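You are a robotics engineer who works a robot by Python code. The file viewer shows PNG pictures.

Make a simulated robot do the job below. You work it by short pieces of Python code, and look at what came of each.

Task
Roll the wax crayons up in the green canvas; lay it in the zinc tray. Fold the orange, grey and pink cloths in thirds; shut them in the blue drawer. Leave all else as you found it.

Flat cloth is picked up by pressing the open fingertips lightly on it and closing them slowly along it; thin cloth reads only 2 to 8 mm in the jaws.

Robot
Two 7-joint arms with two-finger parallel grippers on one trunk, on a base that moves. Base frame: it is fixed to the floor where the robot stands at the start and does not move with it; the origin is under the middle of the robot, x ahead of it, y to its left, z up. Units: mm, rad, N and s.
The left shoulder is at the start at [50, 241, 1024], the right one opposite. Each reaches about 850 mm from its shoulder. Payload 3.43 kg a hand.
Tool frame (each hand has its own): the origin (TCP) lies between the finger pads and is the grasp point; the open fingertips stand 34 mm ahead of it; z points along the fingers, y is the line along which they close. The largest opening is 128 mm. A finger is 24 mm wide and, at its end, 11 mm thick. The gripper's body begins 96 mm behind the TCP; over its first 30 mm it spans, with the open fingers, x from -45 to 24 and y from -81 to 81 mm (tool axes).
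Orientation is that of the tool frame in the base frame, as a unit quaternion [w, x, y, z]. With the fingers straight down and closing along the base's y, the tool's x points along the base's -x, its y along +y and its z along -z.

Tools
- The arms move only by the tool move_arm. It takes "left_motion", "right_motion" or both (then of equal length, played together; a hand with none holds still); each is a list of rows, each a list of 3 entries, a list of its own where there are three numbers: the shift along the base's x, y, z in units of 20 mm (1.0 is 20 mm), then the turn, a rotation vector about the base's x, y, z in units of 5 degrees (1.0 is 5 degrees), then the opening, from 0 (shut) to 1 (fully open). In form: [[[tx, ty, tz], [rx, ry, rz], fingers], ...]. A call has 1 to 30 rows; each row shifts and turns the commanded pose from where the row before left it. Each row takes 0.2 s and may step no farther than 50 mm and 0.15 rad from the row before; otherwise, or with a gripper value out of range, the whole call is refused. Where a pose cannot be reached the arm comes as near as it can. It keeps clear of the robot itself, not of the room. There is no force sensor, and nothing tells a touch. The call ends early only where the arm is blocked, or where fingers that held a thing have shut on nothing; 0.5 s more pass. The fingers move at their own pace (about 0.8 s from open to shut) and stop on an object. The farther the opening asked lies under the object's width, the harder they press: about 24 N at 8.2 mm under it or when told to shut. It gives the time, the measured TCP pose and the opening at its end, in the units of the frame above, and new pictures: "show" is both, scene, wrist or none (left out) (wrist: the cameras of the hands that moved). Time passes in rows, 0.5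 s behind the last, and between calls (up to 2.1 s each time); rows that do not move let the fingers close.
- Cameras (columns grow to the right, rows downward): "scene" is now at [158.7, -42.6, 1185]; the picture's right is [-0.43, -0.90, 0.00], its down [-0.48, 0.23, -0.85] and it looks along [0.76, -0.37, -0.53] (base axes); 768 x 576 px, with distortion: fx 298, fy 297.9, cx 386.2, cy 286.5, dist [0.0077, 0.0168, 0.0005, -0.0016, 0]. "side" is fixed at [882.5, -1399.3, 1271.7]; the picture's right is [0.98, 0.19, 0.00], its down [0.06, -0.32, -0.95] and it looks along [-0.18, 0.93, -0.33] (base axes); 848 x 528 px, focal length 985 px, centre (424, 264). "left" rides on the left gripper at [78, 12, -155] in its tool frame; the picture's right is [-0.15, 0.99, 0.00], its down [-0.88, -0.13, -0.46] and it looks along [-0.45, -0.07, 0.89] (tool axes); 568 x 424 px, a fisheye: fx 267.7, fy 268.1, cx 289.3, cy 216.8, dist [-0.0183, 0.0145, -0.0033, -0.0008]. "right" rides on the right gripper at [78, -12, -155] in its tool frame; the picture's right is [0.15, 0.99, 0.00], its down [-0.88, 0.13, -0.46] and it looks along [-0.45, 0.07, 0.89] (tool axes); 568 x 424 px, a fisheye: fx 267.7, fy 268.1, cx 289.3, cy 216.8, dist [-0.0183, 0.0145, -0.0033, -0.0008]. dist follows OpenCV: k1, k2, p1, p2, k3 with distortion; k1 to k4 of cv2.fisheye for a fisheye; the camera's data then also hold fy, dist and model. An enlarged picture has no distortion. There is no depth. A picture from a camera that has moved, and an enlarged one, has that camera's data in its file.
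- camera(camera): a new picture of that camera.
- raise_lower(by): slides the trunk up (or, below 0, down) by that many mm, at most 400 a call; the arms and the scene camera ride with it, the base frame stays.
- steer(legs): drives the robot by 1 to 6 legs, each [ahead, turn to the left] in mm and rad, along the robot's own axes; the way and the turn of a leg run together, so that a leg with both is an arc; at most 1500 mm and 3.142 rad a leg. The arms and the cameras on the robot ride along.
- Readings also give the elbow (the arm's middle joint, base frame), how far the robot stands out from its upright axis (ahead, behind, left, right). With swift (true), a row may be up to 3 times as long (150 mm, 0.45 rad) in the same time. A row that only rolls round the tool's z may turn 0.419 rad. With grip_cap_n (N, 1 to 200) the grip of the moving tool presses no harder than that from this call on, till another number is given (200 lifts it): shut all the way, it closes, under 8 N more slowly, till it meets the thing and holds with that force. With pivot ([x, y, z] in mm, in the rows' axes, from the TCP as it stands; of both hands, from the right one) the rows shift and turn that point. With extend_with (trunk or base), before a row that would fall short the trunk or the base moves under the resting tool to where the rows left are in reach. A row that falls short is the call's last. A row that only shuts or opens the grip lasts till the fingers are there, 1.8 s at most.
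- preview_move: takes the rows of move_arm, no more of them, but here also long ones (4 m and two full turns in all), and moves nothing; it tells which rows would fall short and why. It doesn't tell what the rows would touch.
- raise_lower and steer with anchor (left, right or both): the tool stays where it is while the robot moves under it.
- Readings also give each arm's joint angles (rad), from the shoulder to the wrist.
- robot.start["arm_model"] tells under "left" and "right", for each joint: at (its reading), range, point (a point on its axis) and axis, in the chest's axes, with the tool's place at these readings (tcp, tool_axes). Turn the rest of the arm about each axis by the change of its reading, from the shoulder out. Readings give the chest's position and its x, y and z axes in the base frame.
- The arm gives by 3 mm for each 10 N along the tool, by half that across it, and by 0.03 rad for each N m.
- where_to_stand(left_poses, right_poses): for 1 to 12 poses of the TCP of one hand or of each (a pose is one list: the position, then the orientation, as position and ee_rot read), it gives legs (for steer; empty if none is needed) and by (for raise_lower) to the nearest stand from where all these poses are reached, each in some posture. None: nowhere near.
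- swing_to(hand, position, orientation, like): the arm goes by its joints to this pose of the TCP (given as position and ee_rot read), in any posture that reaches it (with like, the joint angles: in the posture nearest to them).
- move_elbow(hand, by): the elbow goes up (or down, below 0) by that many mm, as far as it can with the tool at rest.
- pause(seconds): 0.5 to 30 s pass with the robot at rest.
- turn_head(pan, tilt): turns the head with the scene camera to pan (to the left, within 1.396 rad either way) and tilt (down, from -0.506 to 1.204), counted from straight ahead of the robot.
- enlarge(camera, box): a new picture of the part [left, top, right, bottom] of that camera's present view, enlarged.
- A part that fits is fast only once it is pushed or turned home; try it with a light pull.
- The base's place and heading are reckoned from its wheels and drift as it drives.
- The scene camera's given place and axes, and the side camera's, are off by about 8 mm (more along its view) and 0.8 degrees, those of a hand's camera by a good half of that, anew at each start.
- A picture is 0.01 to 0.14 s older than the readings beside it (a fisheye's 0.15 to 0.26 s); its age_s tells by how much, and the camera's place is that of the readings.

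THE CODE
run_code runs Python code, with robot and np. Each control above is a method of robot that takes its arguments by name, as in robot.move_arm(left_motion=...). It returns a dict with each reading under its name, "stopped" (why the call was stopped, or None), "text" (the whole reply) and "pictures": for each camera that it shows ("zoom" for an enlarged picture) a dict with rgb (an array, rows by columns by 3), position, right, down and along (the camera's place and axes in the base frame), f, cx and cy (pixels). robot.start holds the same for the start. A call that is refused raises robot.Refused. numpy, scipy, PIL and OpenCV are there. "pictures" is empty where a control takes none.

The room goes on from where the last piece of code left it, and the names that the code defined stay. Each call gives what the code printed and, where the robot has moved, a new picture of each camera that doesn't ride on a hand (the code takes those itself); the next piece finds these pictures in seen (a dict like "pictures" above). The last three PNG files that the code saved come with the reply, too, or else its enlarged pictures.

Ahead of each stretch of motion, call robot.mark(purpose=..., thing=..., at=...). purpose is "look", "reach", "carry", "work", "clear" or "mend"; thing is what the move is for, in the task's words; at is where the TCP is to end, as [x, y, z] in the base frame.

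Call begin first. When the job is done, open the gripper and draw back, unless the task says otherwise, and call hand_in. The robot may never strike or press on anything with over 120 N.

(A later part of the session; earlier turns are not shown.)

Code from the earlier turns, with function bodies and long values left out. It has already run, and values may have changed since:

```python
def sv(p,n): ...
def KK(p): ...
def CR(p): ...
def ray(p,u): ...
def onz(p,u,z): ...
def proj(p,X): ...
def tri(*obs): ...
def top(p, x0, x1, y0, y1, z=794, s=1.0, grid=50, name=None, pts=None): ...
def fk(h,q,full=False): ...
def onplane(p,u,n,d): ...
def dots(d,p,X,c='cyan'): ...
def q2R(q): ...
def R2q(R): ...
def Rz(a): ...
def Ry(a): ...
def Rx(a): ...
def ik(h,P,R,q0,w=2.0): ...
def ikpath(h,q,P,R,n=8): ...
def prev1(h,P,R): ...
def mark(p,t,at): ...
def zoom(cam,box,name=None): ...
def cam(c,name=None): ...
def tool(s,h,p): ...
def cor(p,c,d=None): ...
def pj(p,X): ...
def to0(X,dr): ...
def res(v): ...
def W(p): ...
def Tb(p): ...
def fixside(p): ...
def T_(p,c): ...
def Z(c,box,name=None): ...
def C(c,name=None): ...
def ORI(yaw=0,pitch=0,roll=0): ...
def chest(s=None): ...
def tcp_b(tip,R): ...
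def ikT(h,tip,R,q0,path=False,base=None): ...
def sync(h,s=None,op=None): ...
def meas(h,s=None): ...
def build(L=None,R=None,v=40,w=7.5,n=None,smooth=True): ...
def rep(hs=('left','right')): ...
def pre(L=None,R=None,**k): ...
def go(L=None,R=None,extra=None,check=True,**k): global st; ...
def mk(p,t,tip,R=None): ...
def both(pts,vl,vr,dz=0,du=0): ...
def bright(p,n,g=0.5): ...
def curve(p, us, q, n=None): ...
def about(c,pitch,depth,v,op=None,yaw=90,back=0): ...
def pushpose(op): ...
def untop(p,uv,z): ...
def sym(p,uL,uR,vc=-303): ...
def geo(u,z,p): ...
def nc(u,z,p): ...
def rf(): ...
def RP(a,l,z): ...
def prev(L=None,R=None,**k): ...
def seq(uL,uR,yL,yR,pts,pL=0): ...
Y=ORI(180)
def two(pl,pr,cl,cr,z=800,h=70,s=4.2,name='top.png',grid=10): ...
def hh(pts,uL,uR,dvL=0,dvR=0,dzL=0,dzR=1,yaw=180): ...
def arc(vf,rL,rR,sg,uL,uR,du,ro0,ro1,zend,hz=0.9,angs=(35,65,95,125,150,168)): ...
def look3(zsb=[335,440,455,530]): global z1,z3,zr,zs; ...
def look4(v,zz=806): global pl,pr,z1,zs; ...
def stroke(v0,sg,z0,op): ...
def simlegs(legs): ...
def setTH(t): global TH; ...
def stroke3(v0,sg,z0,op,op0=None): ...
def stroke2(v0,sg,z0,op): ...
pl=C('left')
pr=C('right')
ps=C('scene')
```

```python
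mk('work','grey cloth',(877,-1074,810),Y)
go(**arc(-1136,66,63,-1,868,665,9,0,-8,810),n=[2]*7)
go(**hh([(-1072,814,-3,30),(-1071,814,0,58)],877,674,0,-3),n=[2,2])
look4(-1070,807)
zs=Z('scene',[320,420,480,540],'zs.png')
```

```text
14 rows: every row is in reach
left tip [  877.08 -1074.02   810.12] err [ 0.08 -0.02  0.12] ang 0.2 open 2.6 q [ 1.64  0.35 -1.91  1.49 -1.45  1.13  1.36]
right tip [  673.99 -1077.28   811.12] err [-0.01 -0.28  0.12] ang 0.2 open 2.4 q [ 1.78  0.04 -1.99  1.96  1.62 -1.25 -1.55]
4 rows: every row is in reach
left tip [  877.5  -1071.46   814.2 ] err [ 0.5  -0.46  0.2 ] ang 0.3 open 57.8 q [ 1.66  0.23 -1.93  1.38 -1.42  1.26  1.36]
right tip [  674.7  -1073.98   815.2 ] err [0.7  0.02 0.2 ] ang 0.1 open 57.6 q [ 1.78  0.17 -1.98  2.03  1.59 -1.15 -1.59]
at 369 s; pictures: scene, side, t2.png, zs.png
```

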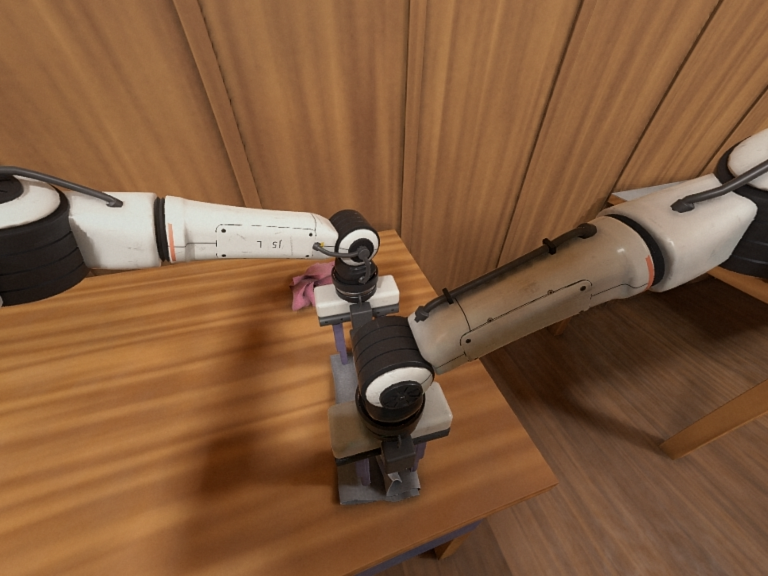

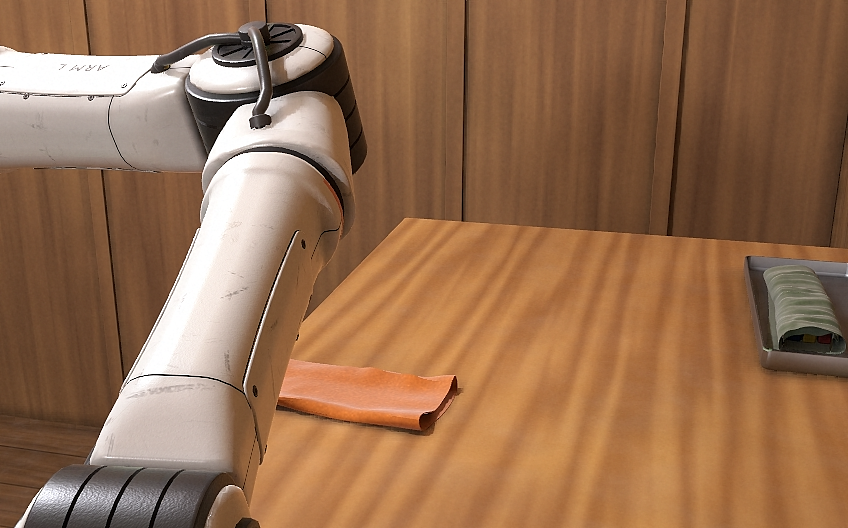

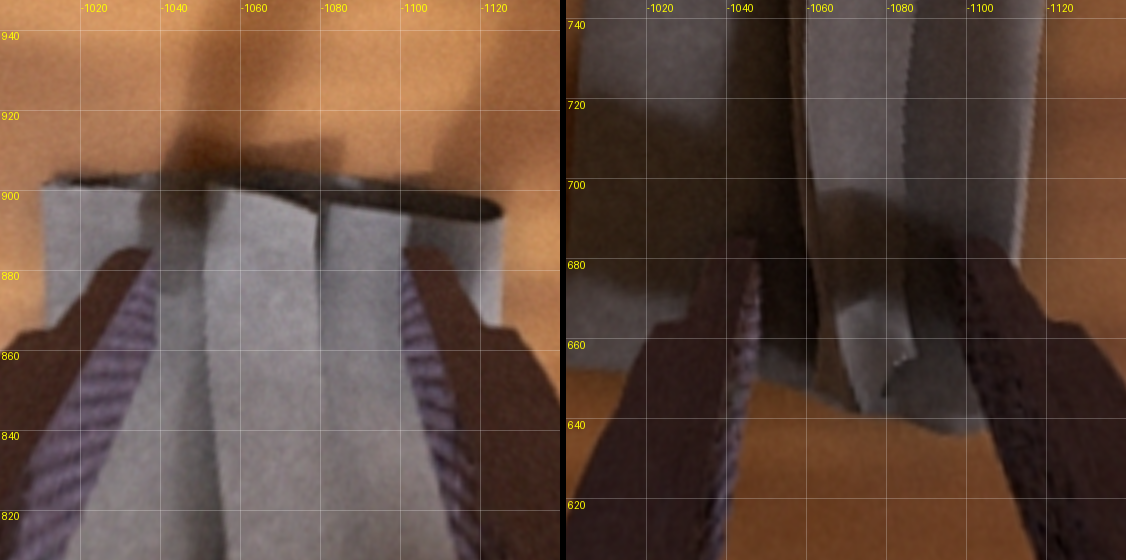

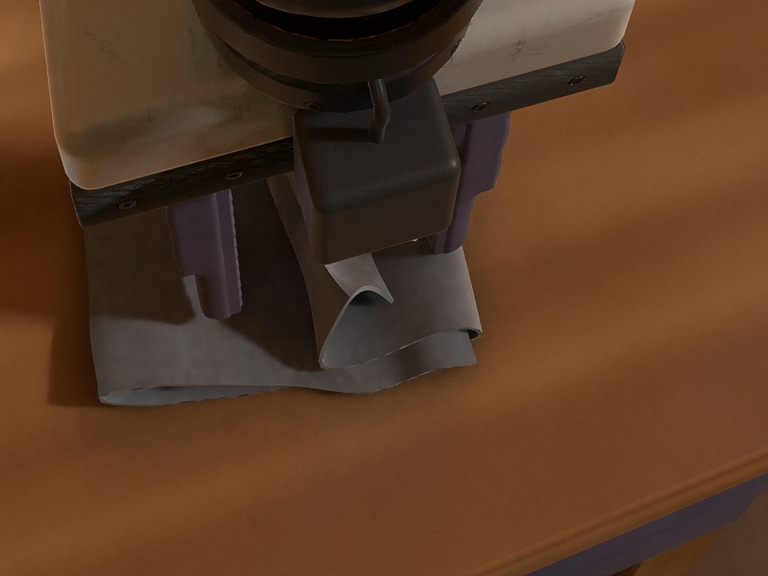

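```python
mk('work','grey cloth',(875,-967,808),Y)
s=stroke2(-1080,1,805,104)
go(**hh([(-1041,814,0,104)]+s[:5],875,680,0,-1),n=[3,2,3,1,1,1])
look4(-1050,807)
zs=Z('scene',[300,420,460,540],'zs.png')
```

```text
11 rows: every row is in reach
left tip [ 875.08 -996.66  817.9 ] err [0.08 0.34 0.4 ] ang 0.3 open 103.5 q [ 1.7   0.47 -1.96  1.61 -1.46  1.24  1.36]
right tip [ 680.33 -998.11  818.6 ] err [ 0.33 -0.11  0.1 ] ang 0.1 open 103.9 q [ 1.74 -0.07 -1.91  1.84  1.65 -1.19 -1.54]
at 372 s; pictures: scene, side, t2.png, zs.png
```

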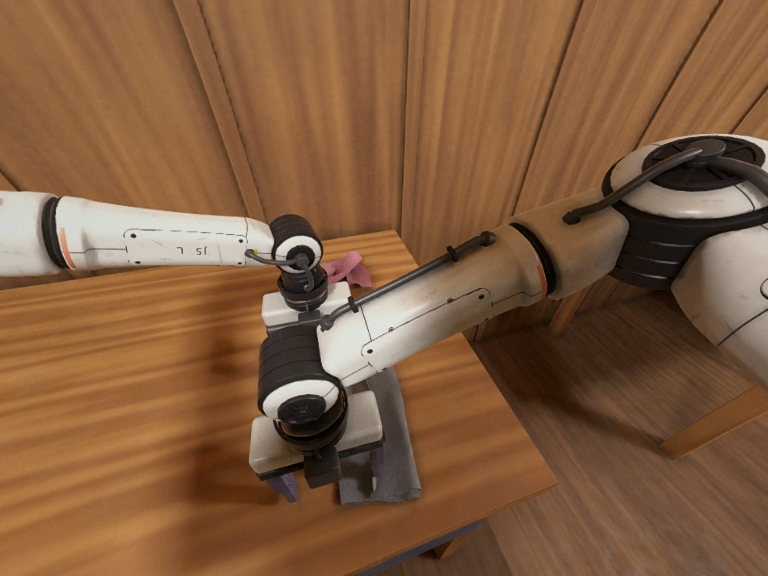

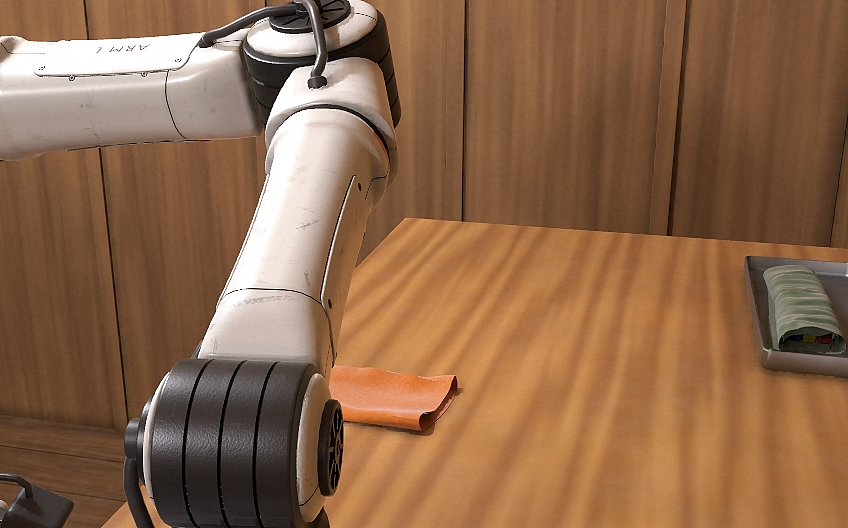

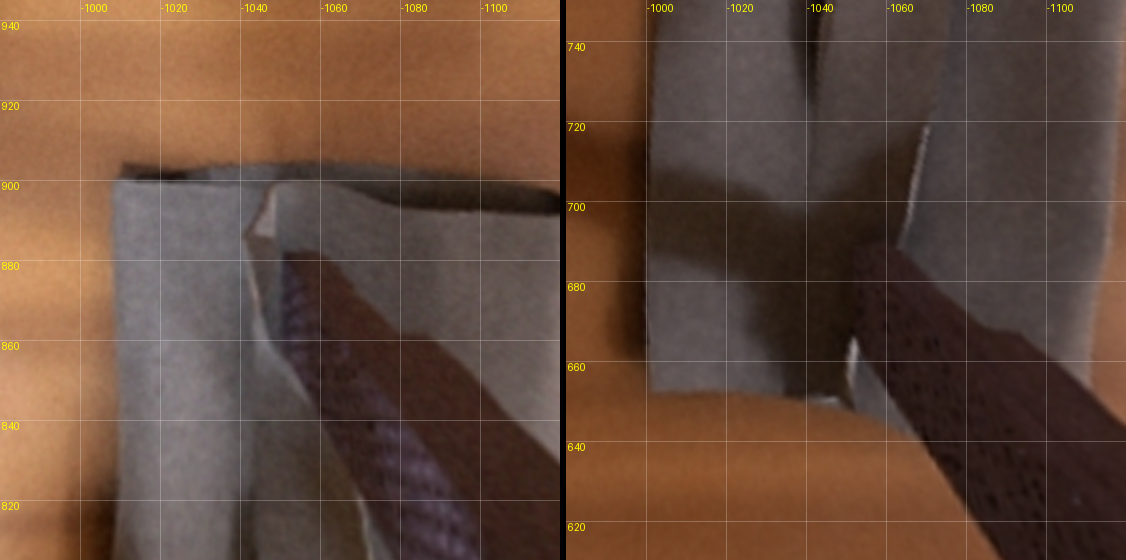

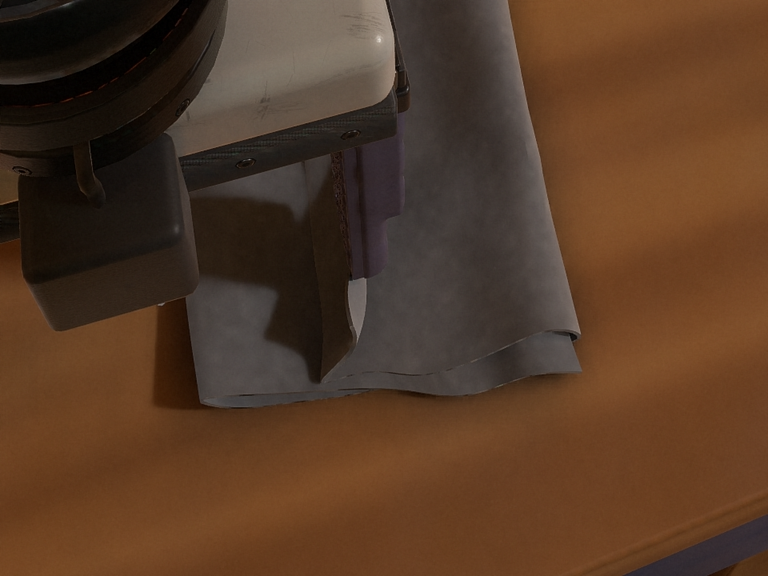

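```python
go(L=[((875,-985,815.5),Y,104),((875,-974,812),Y,104),((875,-965,808),Y,104)],R=[((680,-986,816.5),Y,104),((680,-973,813.5),Y,104),((680,-961,809.5),Y,104)],n=[2,2,2])
look4(-1050,807)
zs=Z('scene',[300,340,500,520],'zs.png')
ps=C('scene');top(ps,570,940,-1290,-920,z=805,s=2,grid=20,name='top.png')
```

```text
6 rows: every row is in reach
left tip [ 875.65 -964.93  808.  ] err [0.65 0.07 0.  ] ang 0.3 open 103.5 q [ 1.7   0.56 -1.99  1.67 -1.5   1.22  1.34]
right tip [ 680.79 -960.96  809.6 ] err [0.79 0.04 0.1 ] ang 0.2 open 103.9 q [ 1.7  -0.18 -1.9   1.73  1.64 -1.21 -1.52]
at 373 s; pictures: scene, side, t2.png, zs.png, top.png
```

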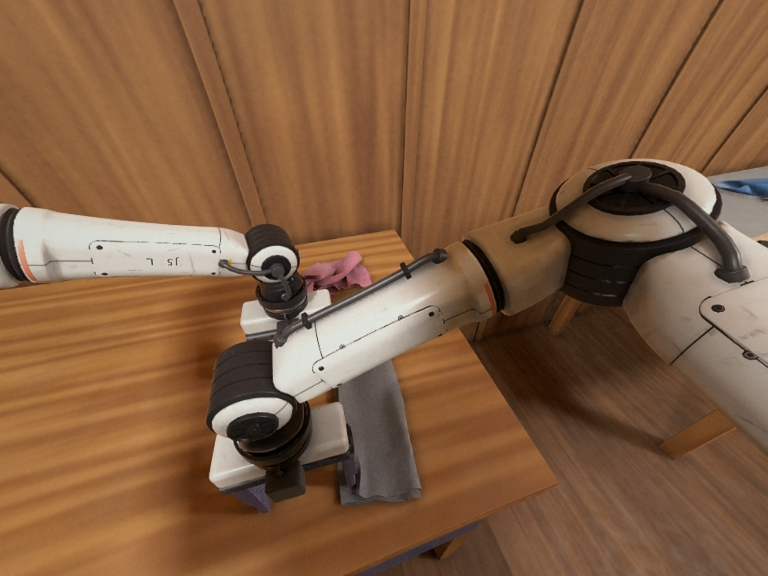

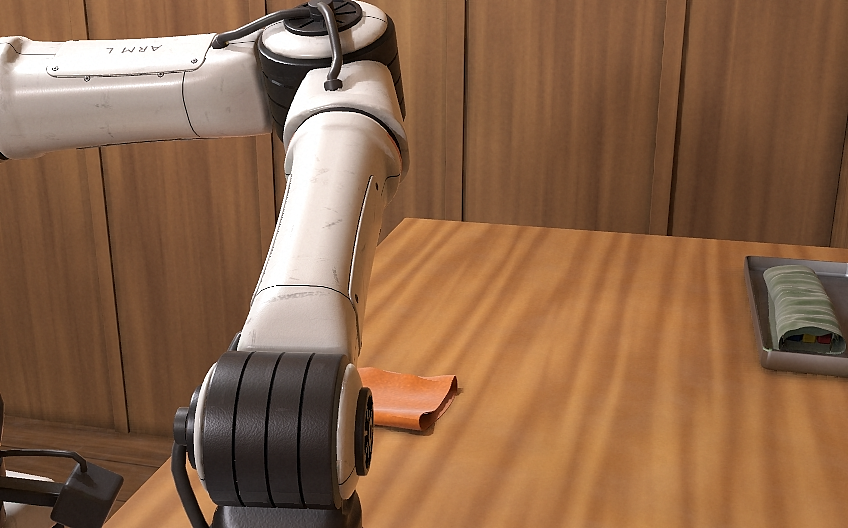

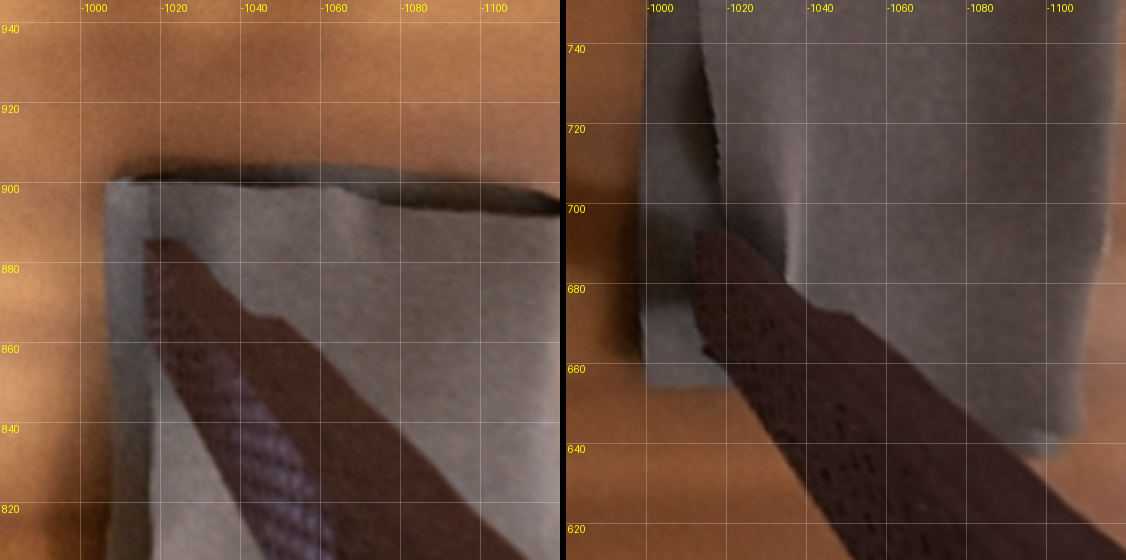

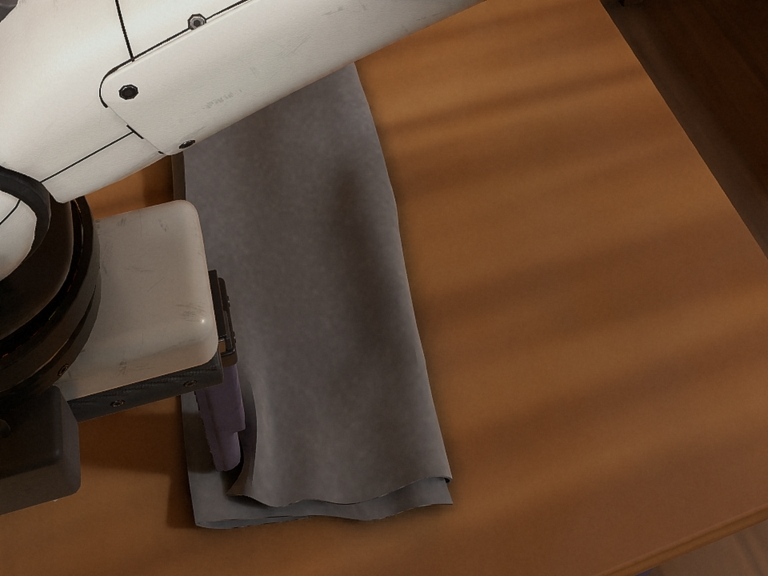

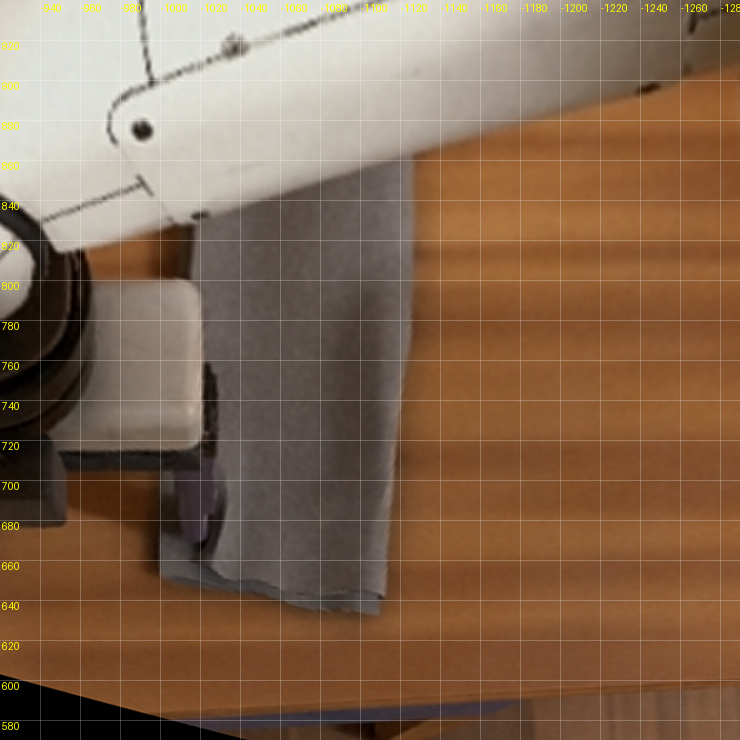

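```python
mk('work','grey cloth',(878,-1066,803),Y)
go(L=[((875,-962,830),Y,100),((878,-1045,834),Y,74),((878,-1066,816),Y,72),((878,-1066,802.5),Y,72)],
   R=[((680,-958,831),Y,100),((696,-1037,835),Y,74),((700,-1058,817),Y,72),((700,-1058,803.3),Y,72)],n=[2,3,2,2])
look4(-1060,805)
zs=Z('scene',[300,420,460,540],'zs.png')
```

```text
9 rows: every row is in reach
left tip [  878.19 -1066.1    803.2 ] err [ 0.19 -0.1   0.7 ] ang 0.4 open 69.7 q [ 1.64  0.25 -1.93  1.38 -1.45  1.25  1.36]
right tip [  700.74 -1058.15   804.9 ] err [ 0.74 -0.15  1.6 ] ang 0.5 open 70.7 q [ 1.72  0.11 -1.97  1.9   1.59 -1.16 -1.65]
at 376 s; pictures: scene, side, t2.png, zs.png
```

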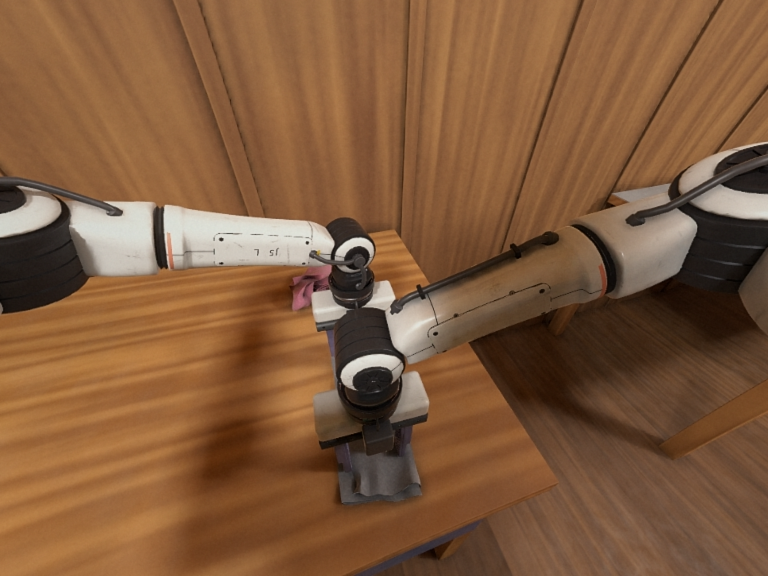

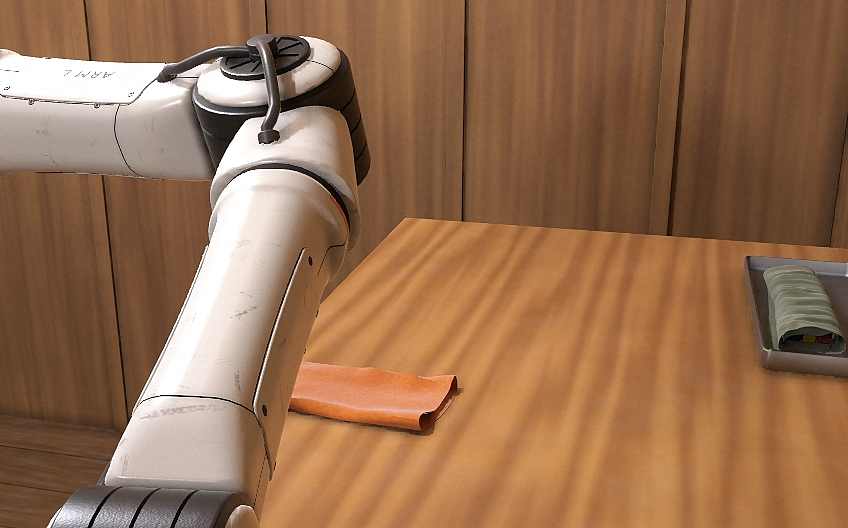

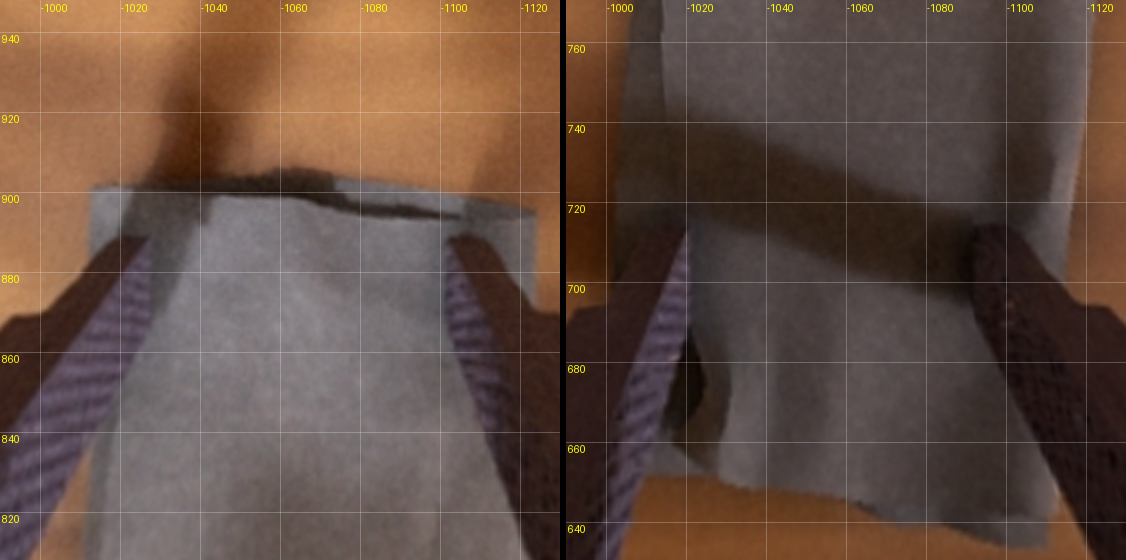

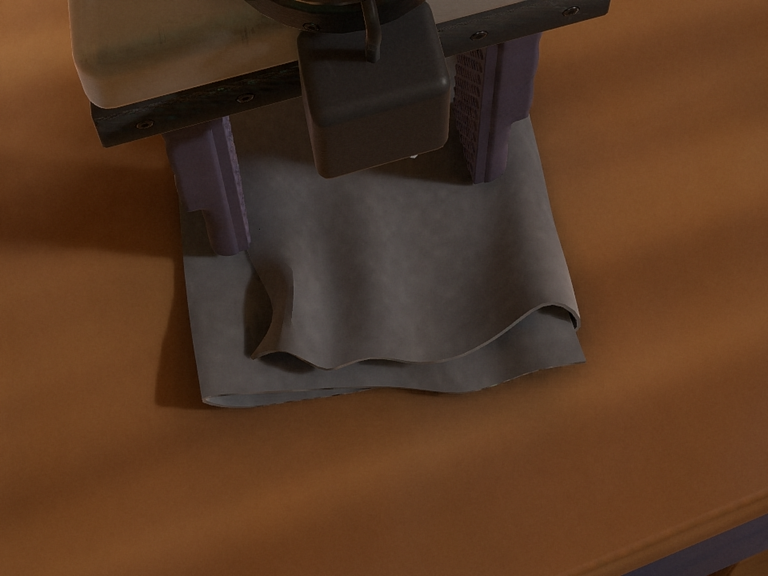

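```python
mk('work','grey cloth',(792,-1222,802),Y)
go(L=[((878,-1066,802),Y,72),((792,-1222,802),Y,72)],R=[((700,-1058,803.5),Y,72),((614,-1220,803.5),Y,72)],n=[1,10],smooth=False)
pl=C('left','left.png');pr=C('right','right.png')
```

```text
11 rows: every row is in reach
left tip [  791.22 -1222.45   803.2 ] err [-0.78 -0.45  1.2 ] ang 0.5 open 71.6 q [ 1.58 -0.24 -1.89  1.03 -1.4   1.3   1.51]
right tip [  614.5  -1219.38   804.9 ] err [0.5  0.62 1.4 ] ang 0.6 open 70.7 q [ 1.85  0.7  -2.21  2.39  1.38 -1.1  -1.74]
at 379 s; pictures: scene, side, left.png, right.png
```

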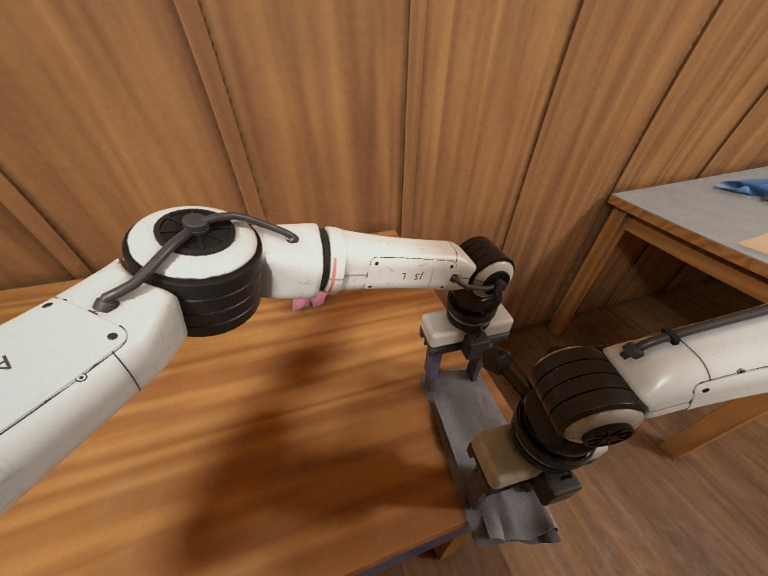

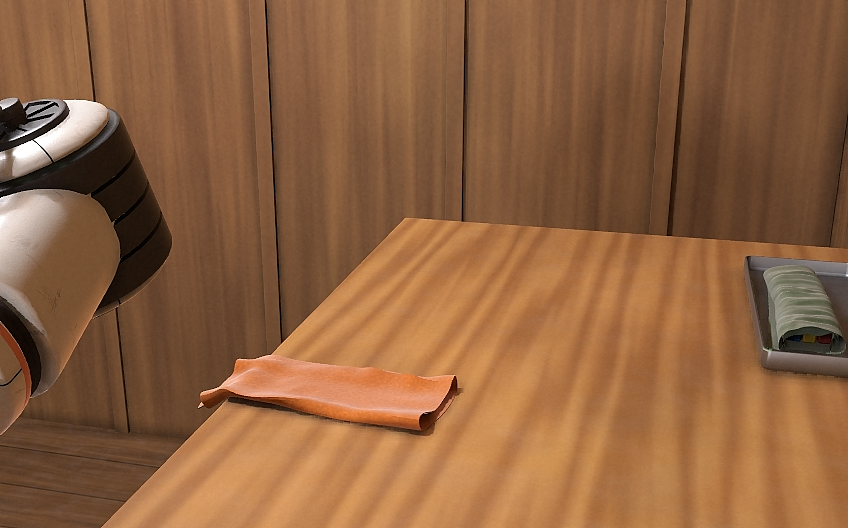

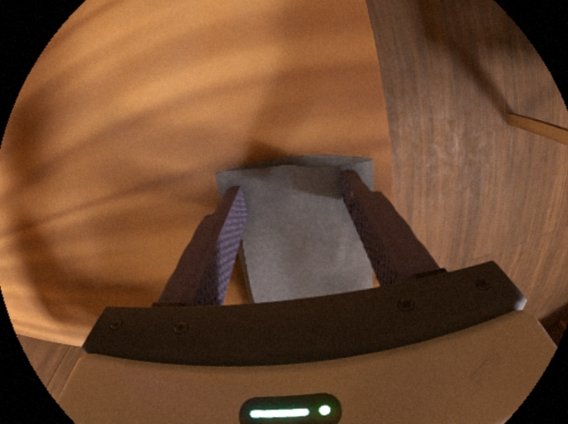

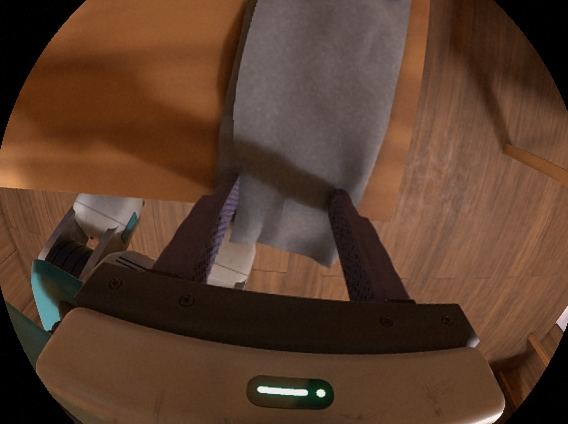

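```python
mk('clear','grey cloth',RP(400,230,900),Y)
o,hd=rf()
go(L=[((792,-1222,828),Y,72),((800,-1080,880),ORI(170),55),(RP(400,230,905),ORI(150),42)],R=[((614,-1220,830),Y,72),((635,-1260,875),ORI(170),55),(RP(370,-290,905),ORI(150),42)],n=[2,5,5])
setTH(-3.8)
legs=[[72,0.33]];simlegs(legs)
mk('reach','pink cloth',(790,-780,905),Y)
st=robot.steer(legs=legs); print(st['stopped'],rf(),st['t'])
sync('left',op=42);sync('right',op=42);rep()
ps=C('scene');top(ps,480,1300,-1400,-600,z=800,s=1.2,name='top.png')
q=pj(ps,(1075,-1105,820));print(q)
zp2=Z('scene',[int(q[0]-60),int(q[1]-45),int(q[0]+60),int(q[1]+45)],'zp.png')
```

```text
13 rows: every row is in reach
left tip [ 823.82 -870.69  905.1 ] err [0.15 0.08 0.1 ] ang 0.3 open 42.3 q [ 1.89  0.95 -1.88  2.06 -1.44  1.44  0.81]
right tip [  661.24 -1365.98   905.7 ] err [ 0.25 -0.41  0.7 ] ang 0.6 open 41.8 q [ 2.15  1.14 -2.16  2.15  1.74 -1.4  -1.96]
[  388. -1023.] 0.5
None (array([  387.51, -1022.47,  1154.9 ]), np.float64(0.4577638886925952)) 383.6
left tip [ 785.57 -788.93  905.  ] err [0. 0. 0.] ang 0.0 open 42.3 q [ 1.89  0.94 -1.88  2.05 -1.43  1.45  0.81]
right tip [  759.17 -1309.33   905.  ] err [0. 0. 0.] ang 0.0 open 41.8 q [ 2.14  1.15 -2.16  2.16  1.73 -1.4  -1.95]
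[424.58 291.24]
at 384 s; pictures: scene, side, top.png, zp.png
```

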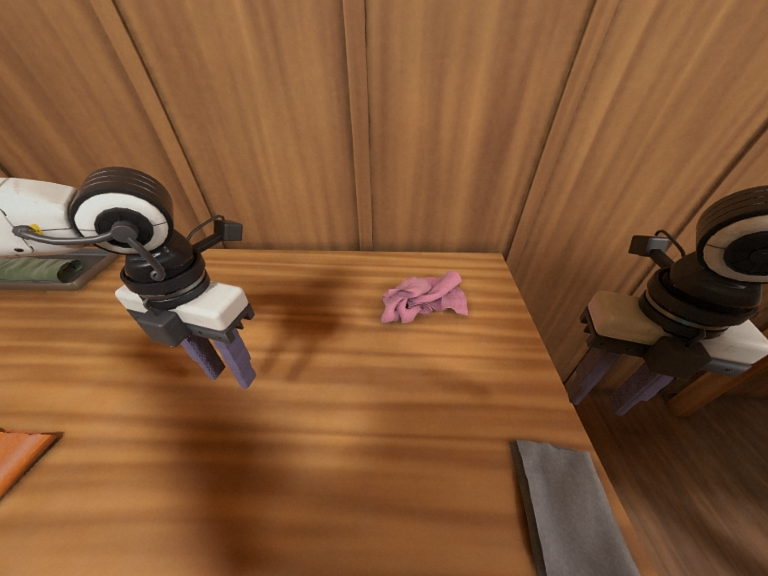

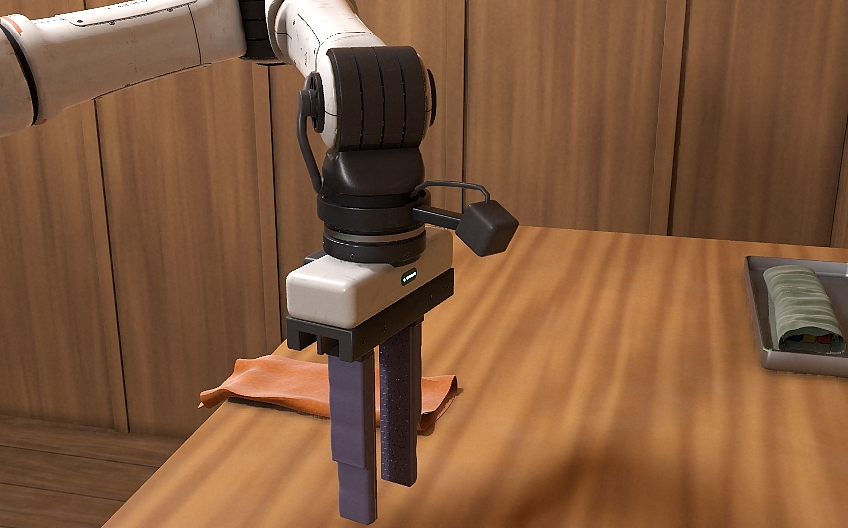

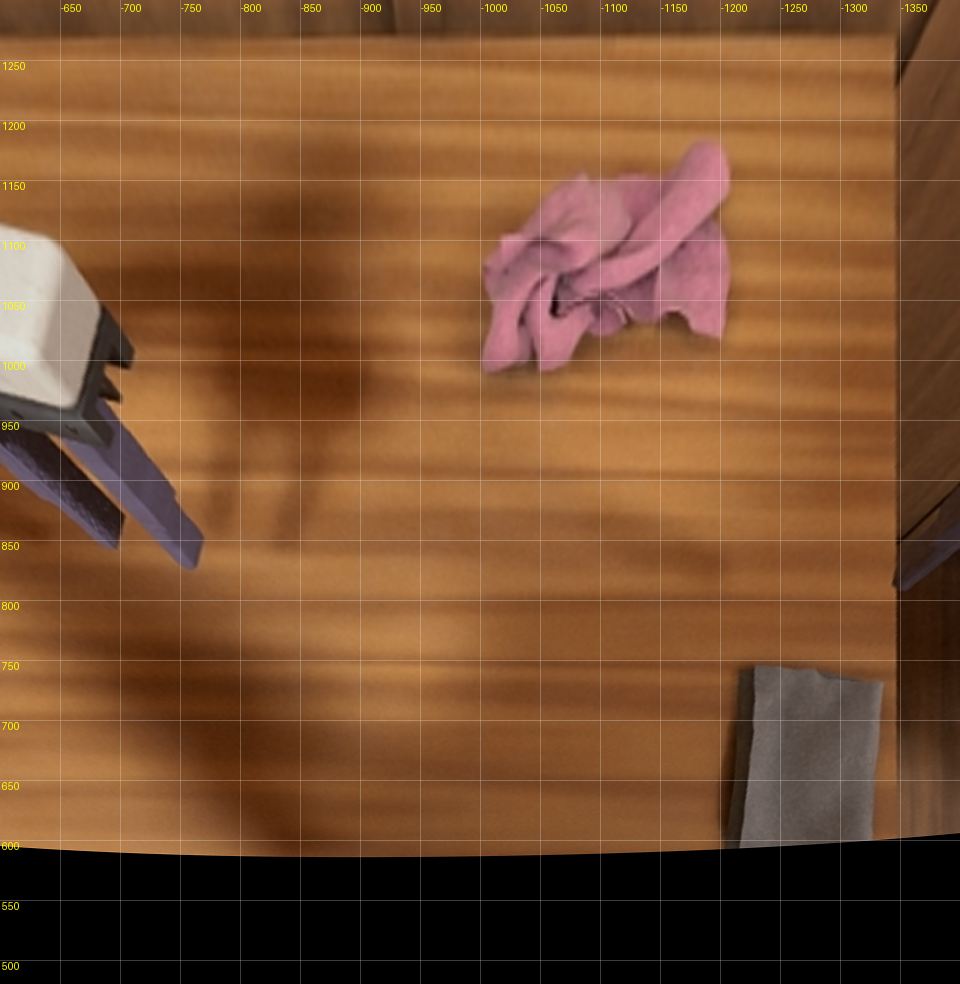

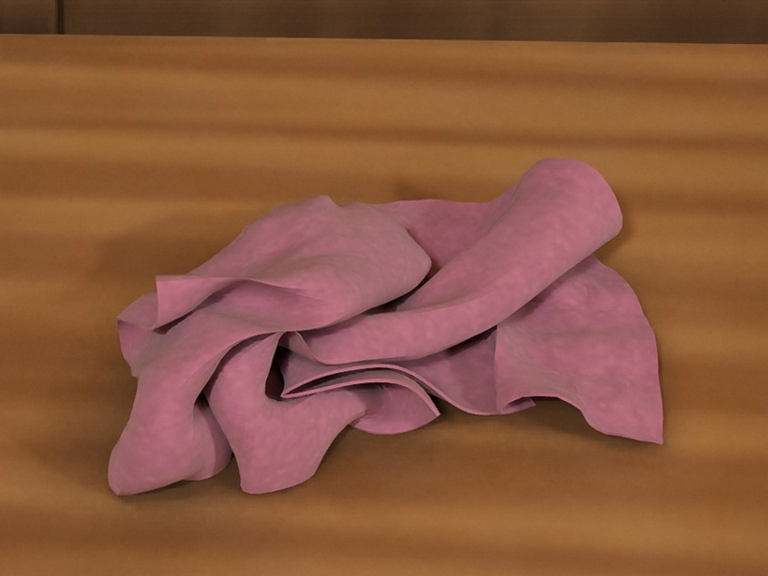

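```python
mk('reach','pink cloth',(1022,-1185,850),ORI(90,5))
go(R=[((900,-1240,895),ORI(125,0),42),((1022,-1185,850),ORI(90,5),42)],w=8.2)
pr=C('right','right.png');zr=Z('right',[150,0,430,210],'zr.png')
top(pr,960,1160,-1250,-1000,z=802,s=3.6,grid=20,name='top.png')
```

```text
10 rows: every row is in reach
right tip [ 1021.82 -1184.38   849.82] err [-0.18  0.62 -0.18] ang 0.3 open 41.8 q [ 1.73  0.26 -2.11  0.91  1.96 -1.22 -1.  ]
at 386 s; pictures: scene, side, right.png, zr.png, top.png
```

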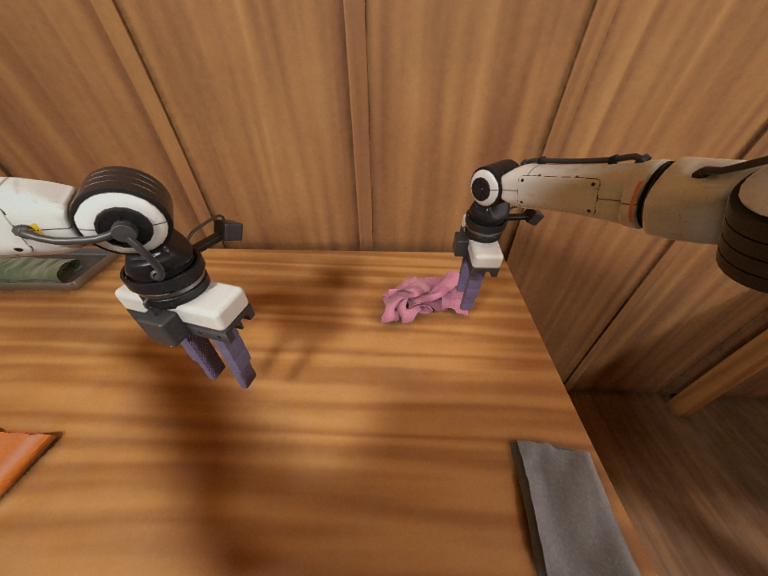

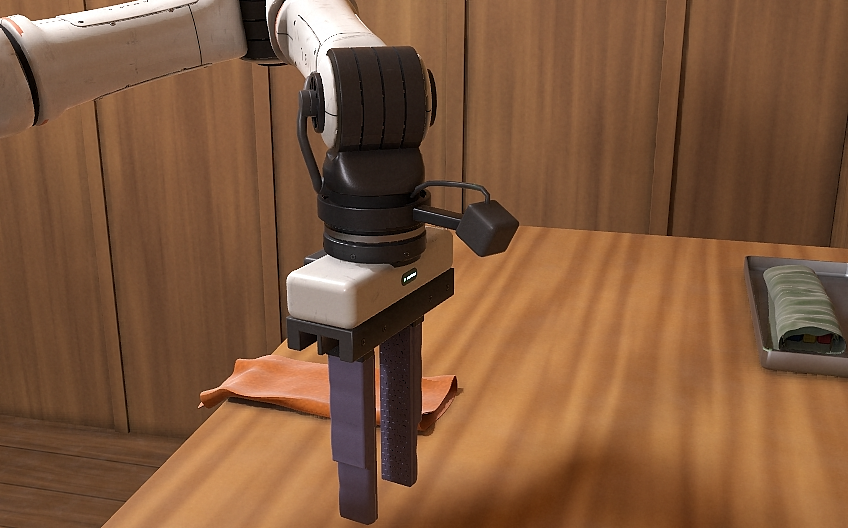

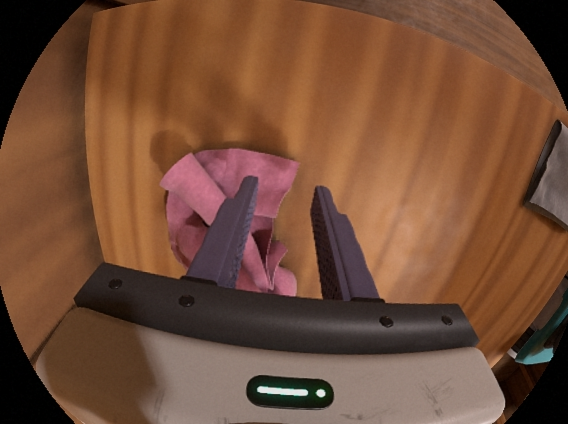

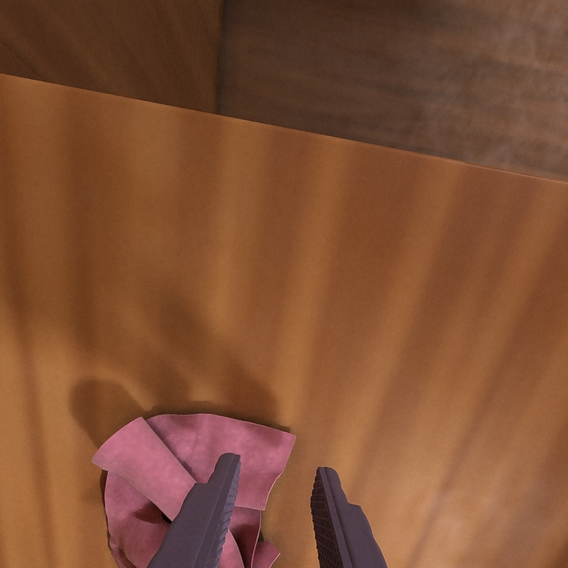

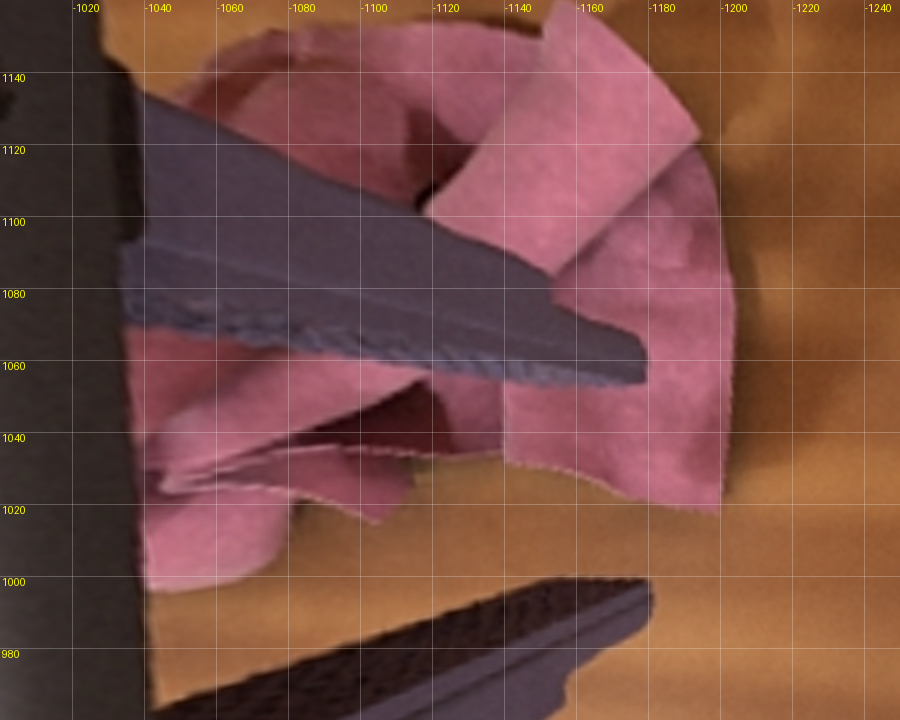

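```python
zr=Z('right',[215,140,335,300],'zr.png')
for u,p in ((1045,0),(1043,0),(1045,1),(1045,2)):
    print(u,p,prev(R=[((u,-1182,815),ORI(90,p)),((u,-1182,799.5),ORI(90,p))])[:200])
print(onz(zr,[(0,0)],800))
```

```text
1045 0 right hand would fall short: row 1 (row 1: the arm is stretched; short by 4.0 mm and 0.0 rad; the last pose is in reach with the trunk moved by -50.0 mm; with extend_with the robot looks for a place f
1043 0 right hand would fall short: row 2 (row 2: the arm is stretched; short by 16.0 mm and 0.0 rad; the last pose is in reach with the trunk moved by -50.0 mm; with extend_with the robot looks for a place 
1045 1 every row is in reach
1045 2 every row is in reach
[ 1118.43 -1205.46   800.  ]
at 386 s; pictures: scene, side, zr.png
```

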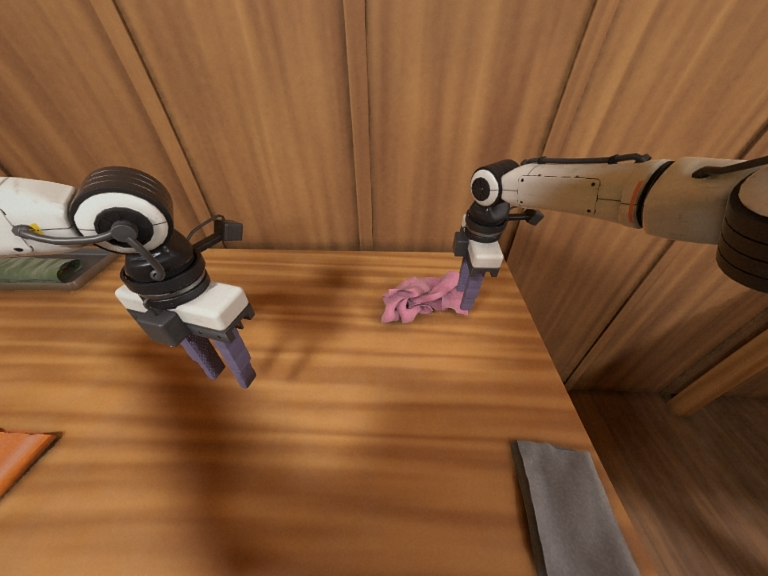

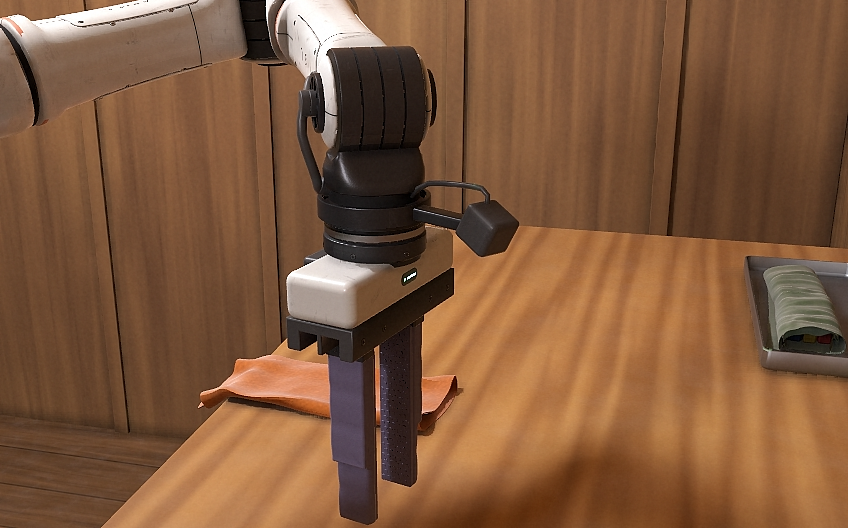

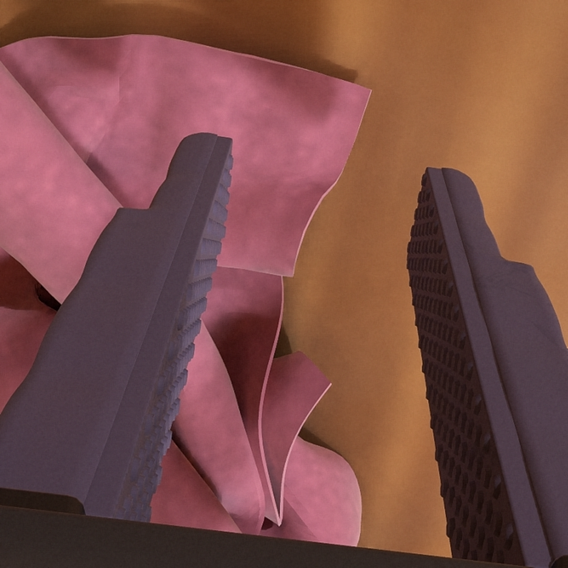

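```python
print(tri((zp2,(662,443)),(zr,(371,90))),tri((zp2,(438,413)),(zr,(331,385))),tri((zp2,(283,395)),(zr,(278,524))),tri((zp2,(500,412)),(zr,(293,276))))
for p in (0.4,0.6,0.8,1.0):
    t=prev(R=[((1044,-1183,815),ORI(90,2)),((1044,-1183,799),ORI(90,p))]);print(p,t[:90])
    if 'every' in t: break
mk('reach','pink cloth',(1044,-1183,799),ORI(90))
go(R=[((1043,-1183,822),ORI(90,2.5),42),((1044,-1183,805),ORI(90,p),42),((1044,-1183,799),ORI(90,p),42)],n=[2,2,2])
zr=Z('right',[200,110,380,270],'zr.png');zs=Z('scene',[400,255,528,345],'zs.png')
```

```text
(array([ 1016.36, -1199.76,   801.97]), array([1.1, 1.1])) (array([ 1013.16, -1117.15,   819.45]), array([1.47, 1.47])) (array([ 1021.64, -1062.56,   819.6 ]), array([2.26, 2.26])) (array([ 1029.3 , -1142.55,   804.13]), array([1.87, 1.87]))
0.4 every row is in reach
6 rows: right hand would fall short: row 6 (row 6: the arm is stretched; short by 3.0 mm and 0.0 rad; the last pose is in reach with the trunk moved by -50.0 mm; with extend_with the robot looks for a place from which the rows are in reach)
Traceback (most recent call last):
  File "code154", line 6, in <module>
    go(R=[((1043,-1183,822),ORI(90,2.5),42),((1044,-1183,805),ORI(90,p),42),((1044,-1183,799),ORI(90,p),42)],n=[2,2,2])
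    ~~^^^^^^^^^^^^^^^^^^^^^^^^^^^^^^^^^^^^^^^^^^^^^^^^^^^^^^^^^^^^^^^^^^^^^^^^^^^^^^^^^^^^^^^^^^^^^^^^^^^^^^^^^^^^^^^^^
  File "code16", line 57, in go
    if check and not pre(L,R,**k): raise RuntimeError('out of reach')
                                   ^^^^^^^^^^^^^^^^^^^^^^^^^^^^^^^^^^
RuntimeError: out of reach
at 386 s; pictures: scene, side
```

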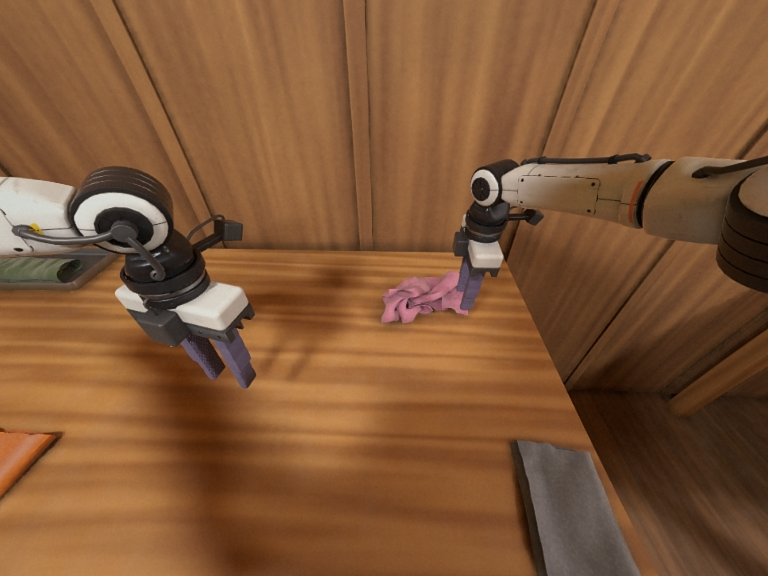

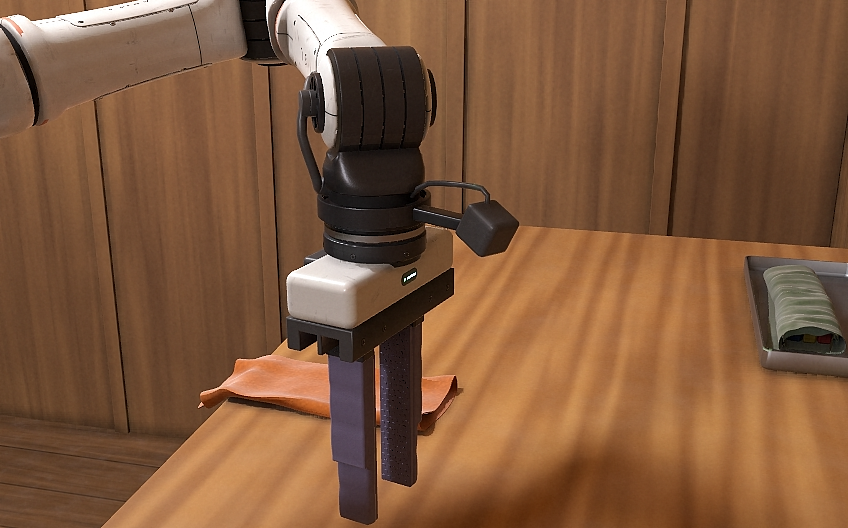

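```python
p=0.8
go(R=[((1042,-1183,822),ORI(90,2.5),42),((1043,-1183,805),ORI(90,p),42),((1043,-1183,799),ORI(90,p),42)],n=[2,2,2])
zr=Z('right',[200,110,380,270],'zr.png');zs=Z('scene',[400,255,528,345],'zs.png')
```

```text
6 rows: every row is in reach
right tip [ 1042.94 -1183.34   802.6 ] err [-0.06 -0.34  3.6 ] ang 0.2 open 42.0 q [ 1.48 -0.03 -2.04  0.21  2.   -1.38 -1.34]
at 387 s; pictures: scene, side, zr.png, zs.png
```

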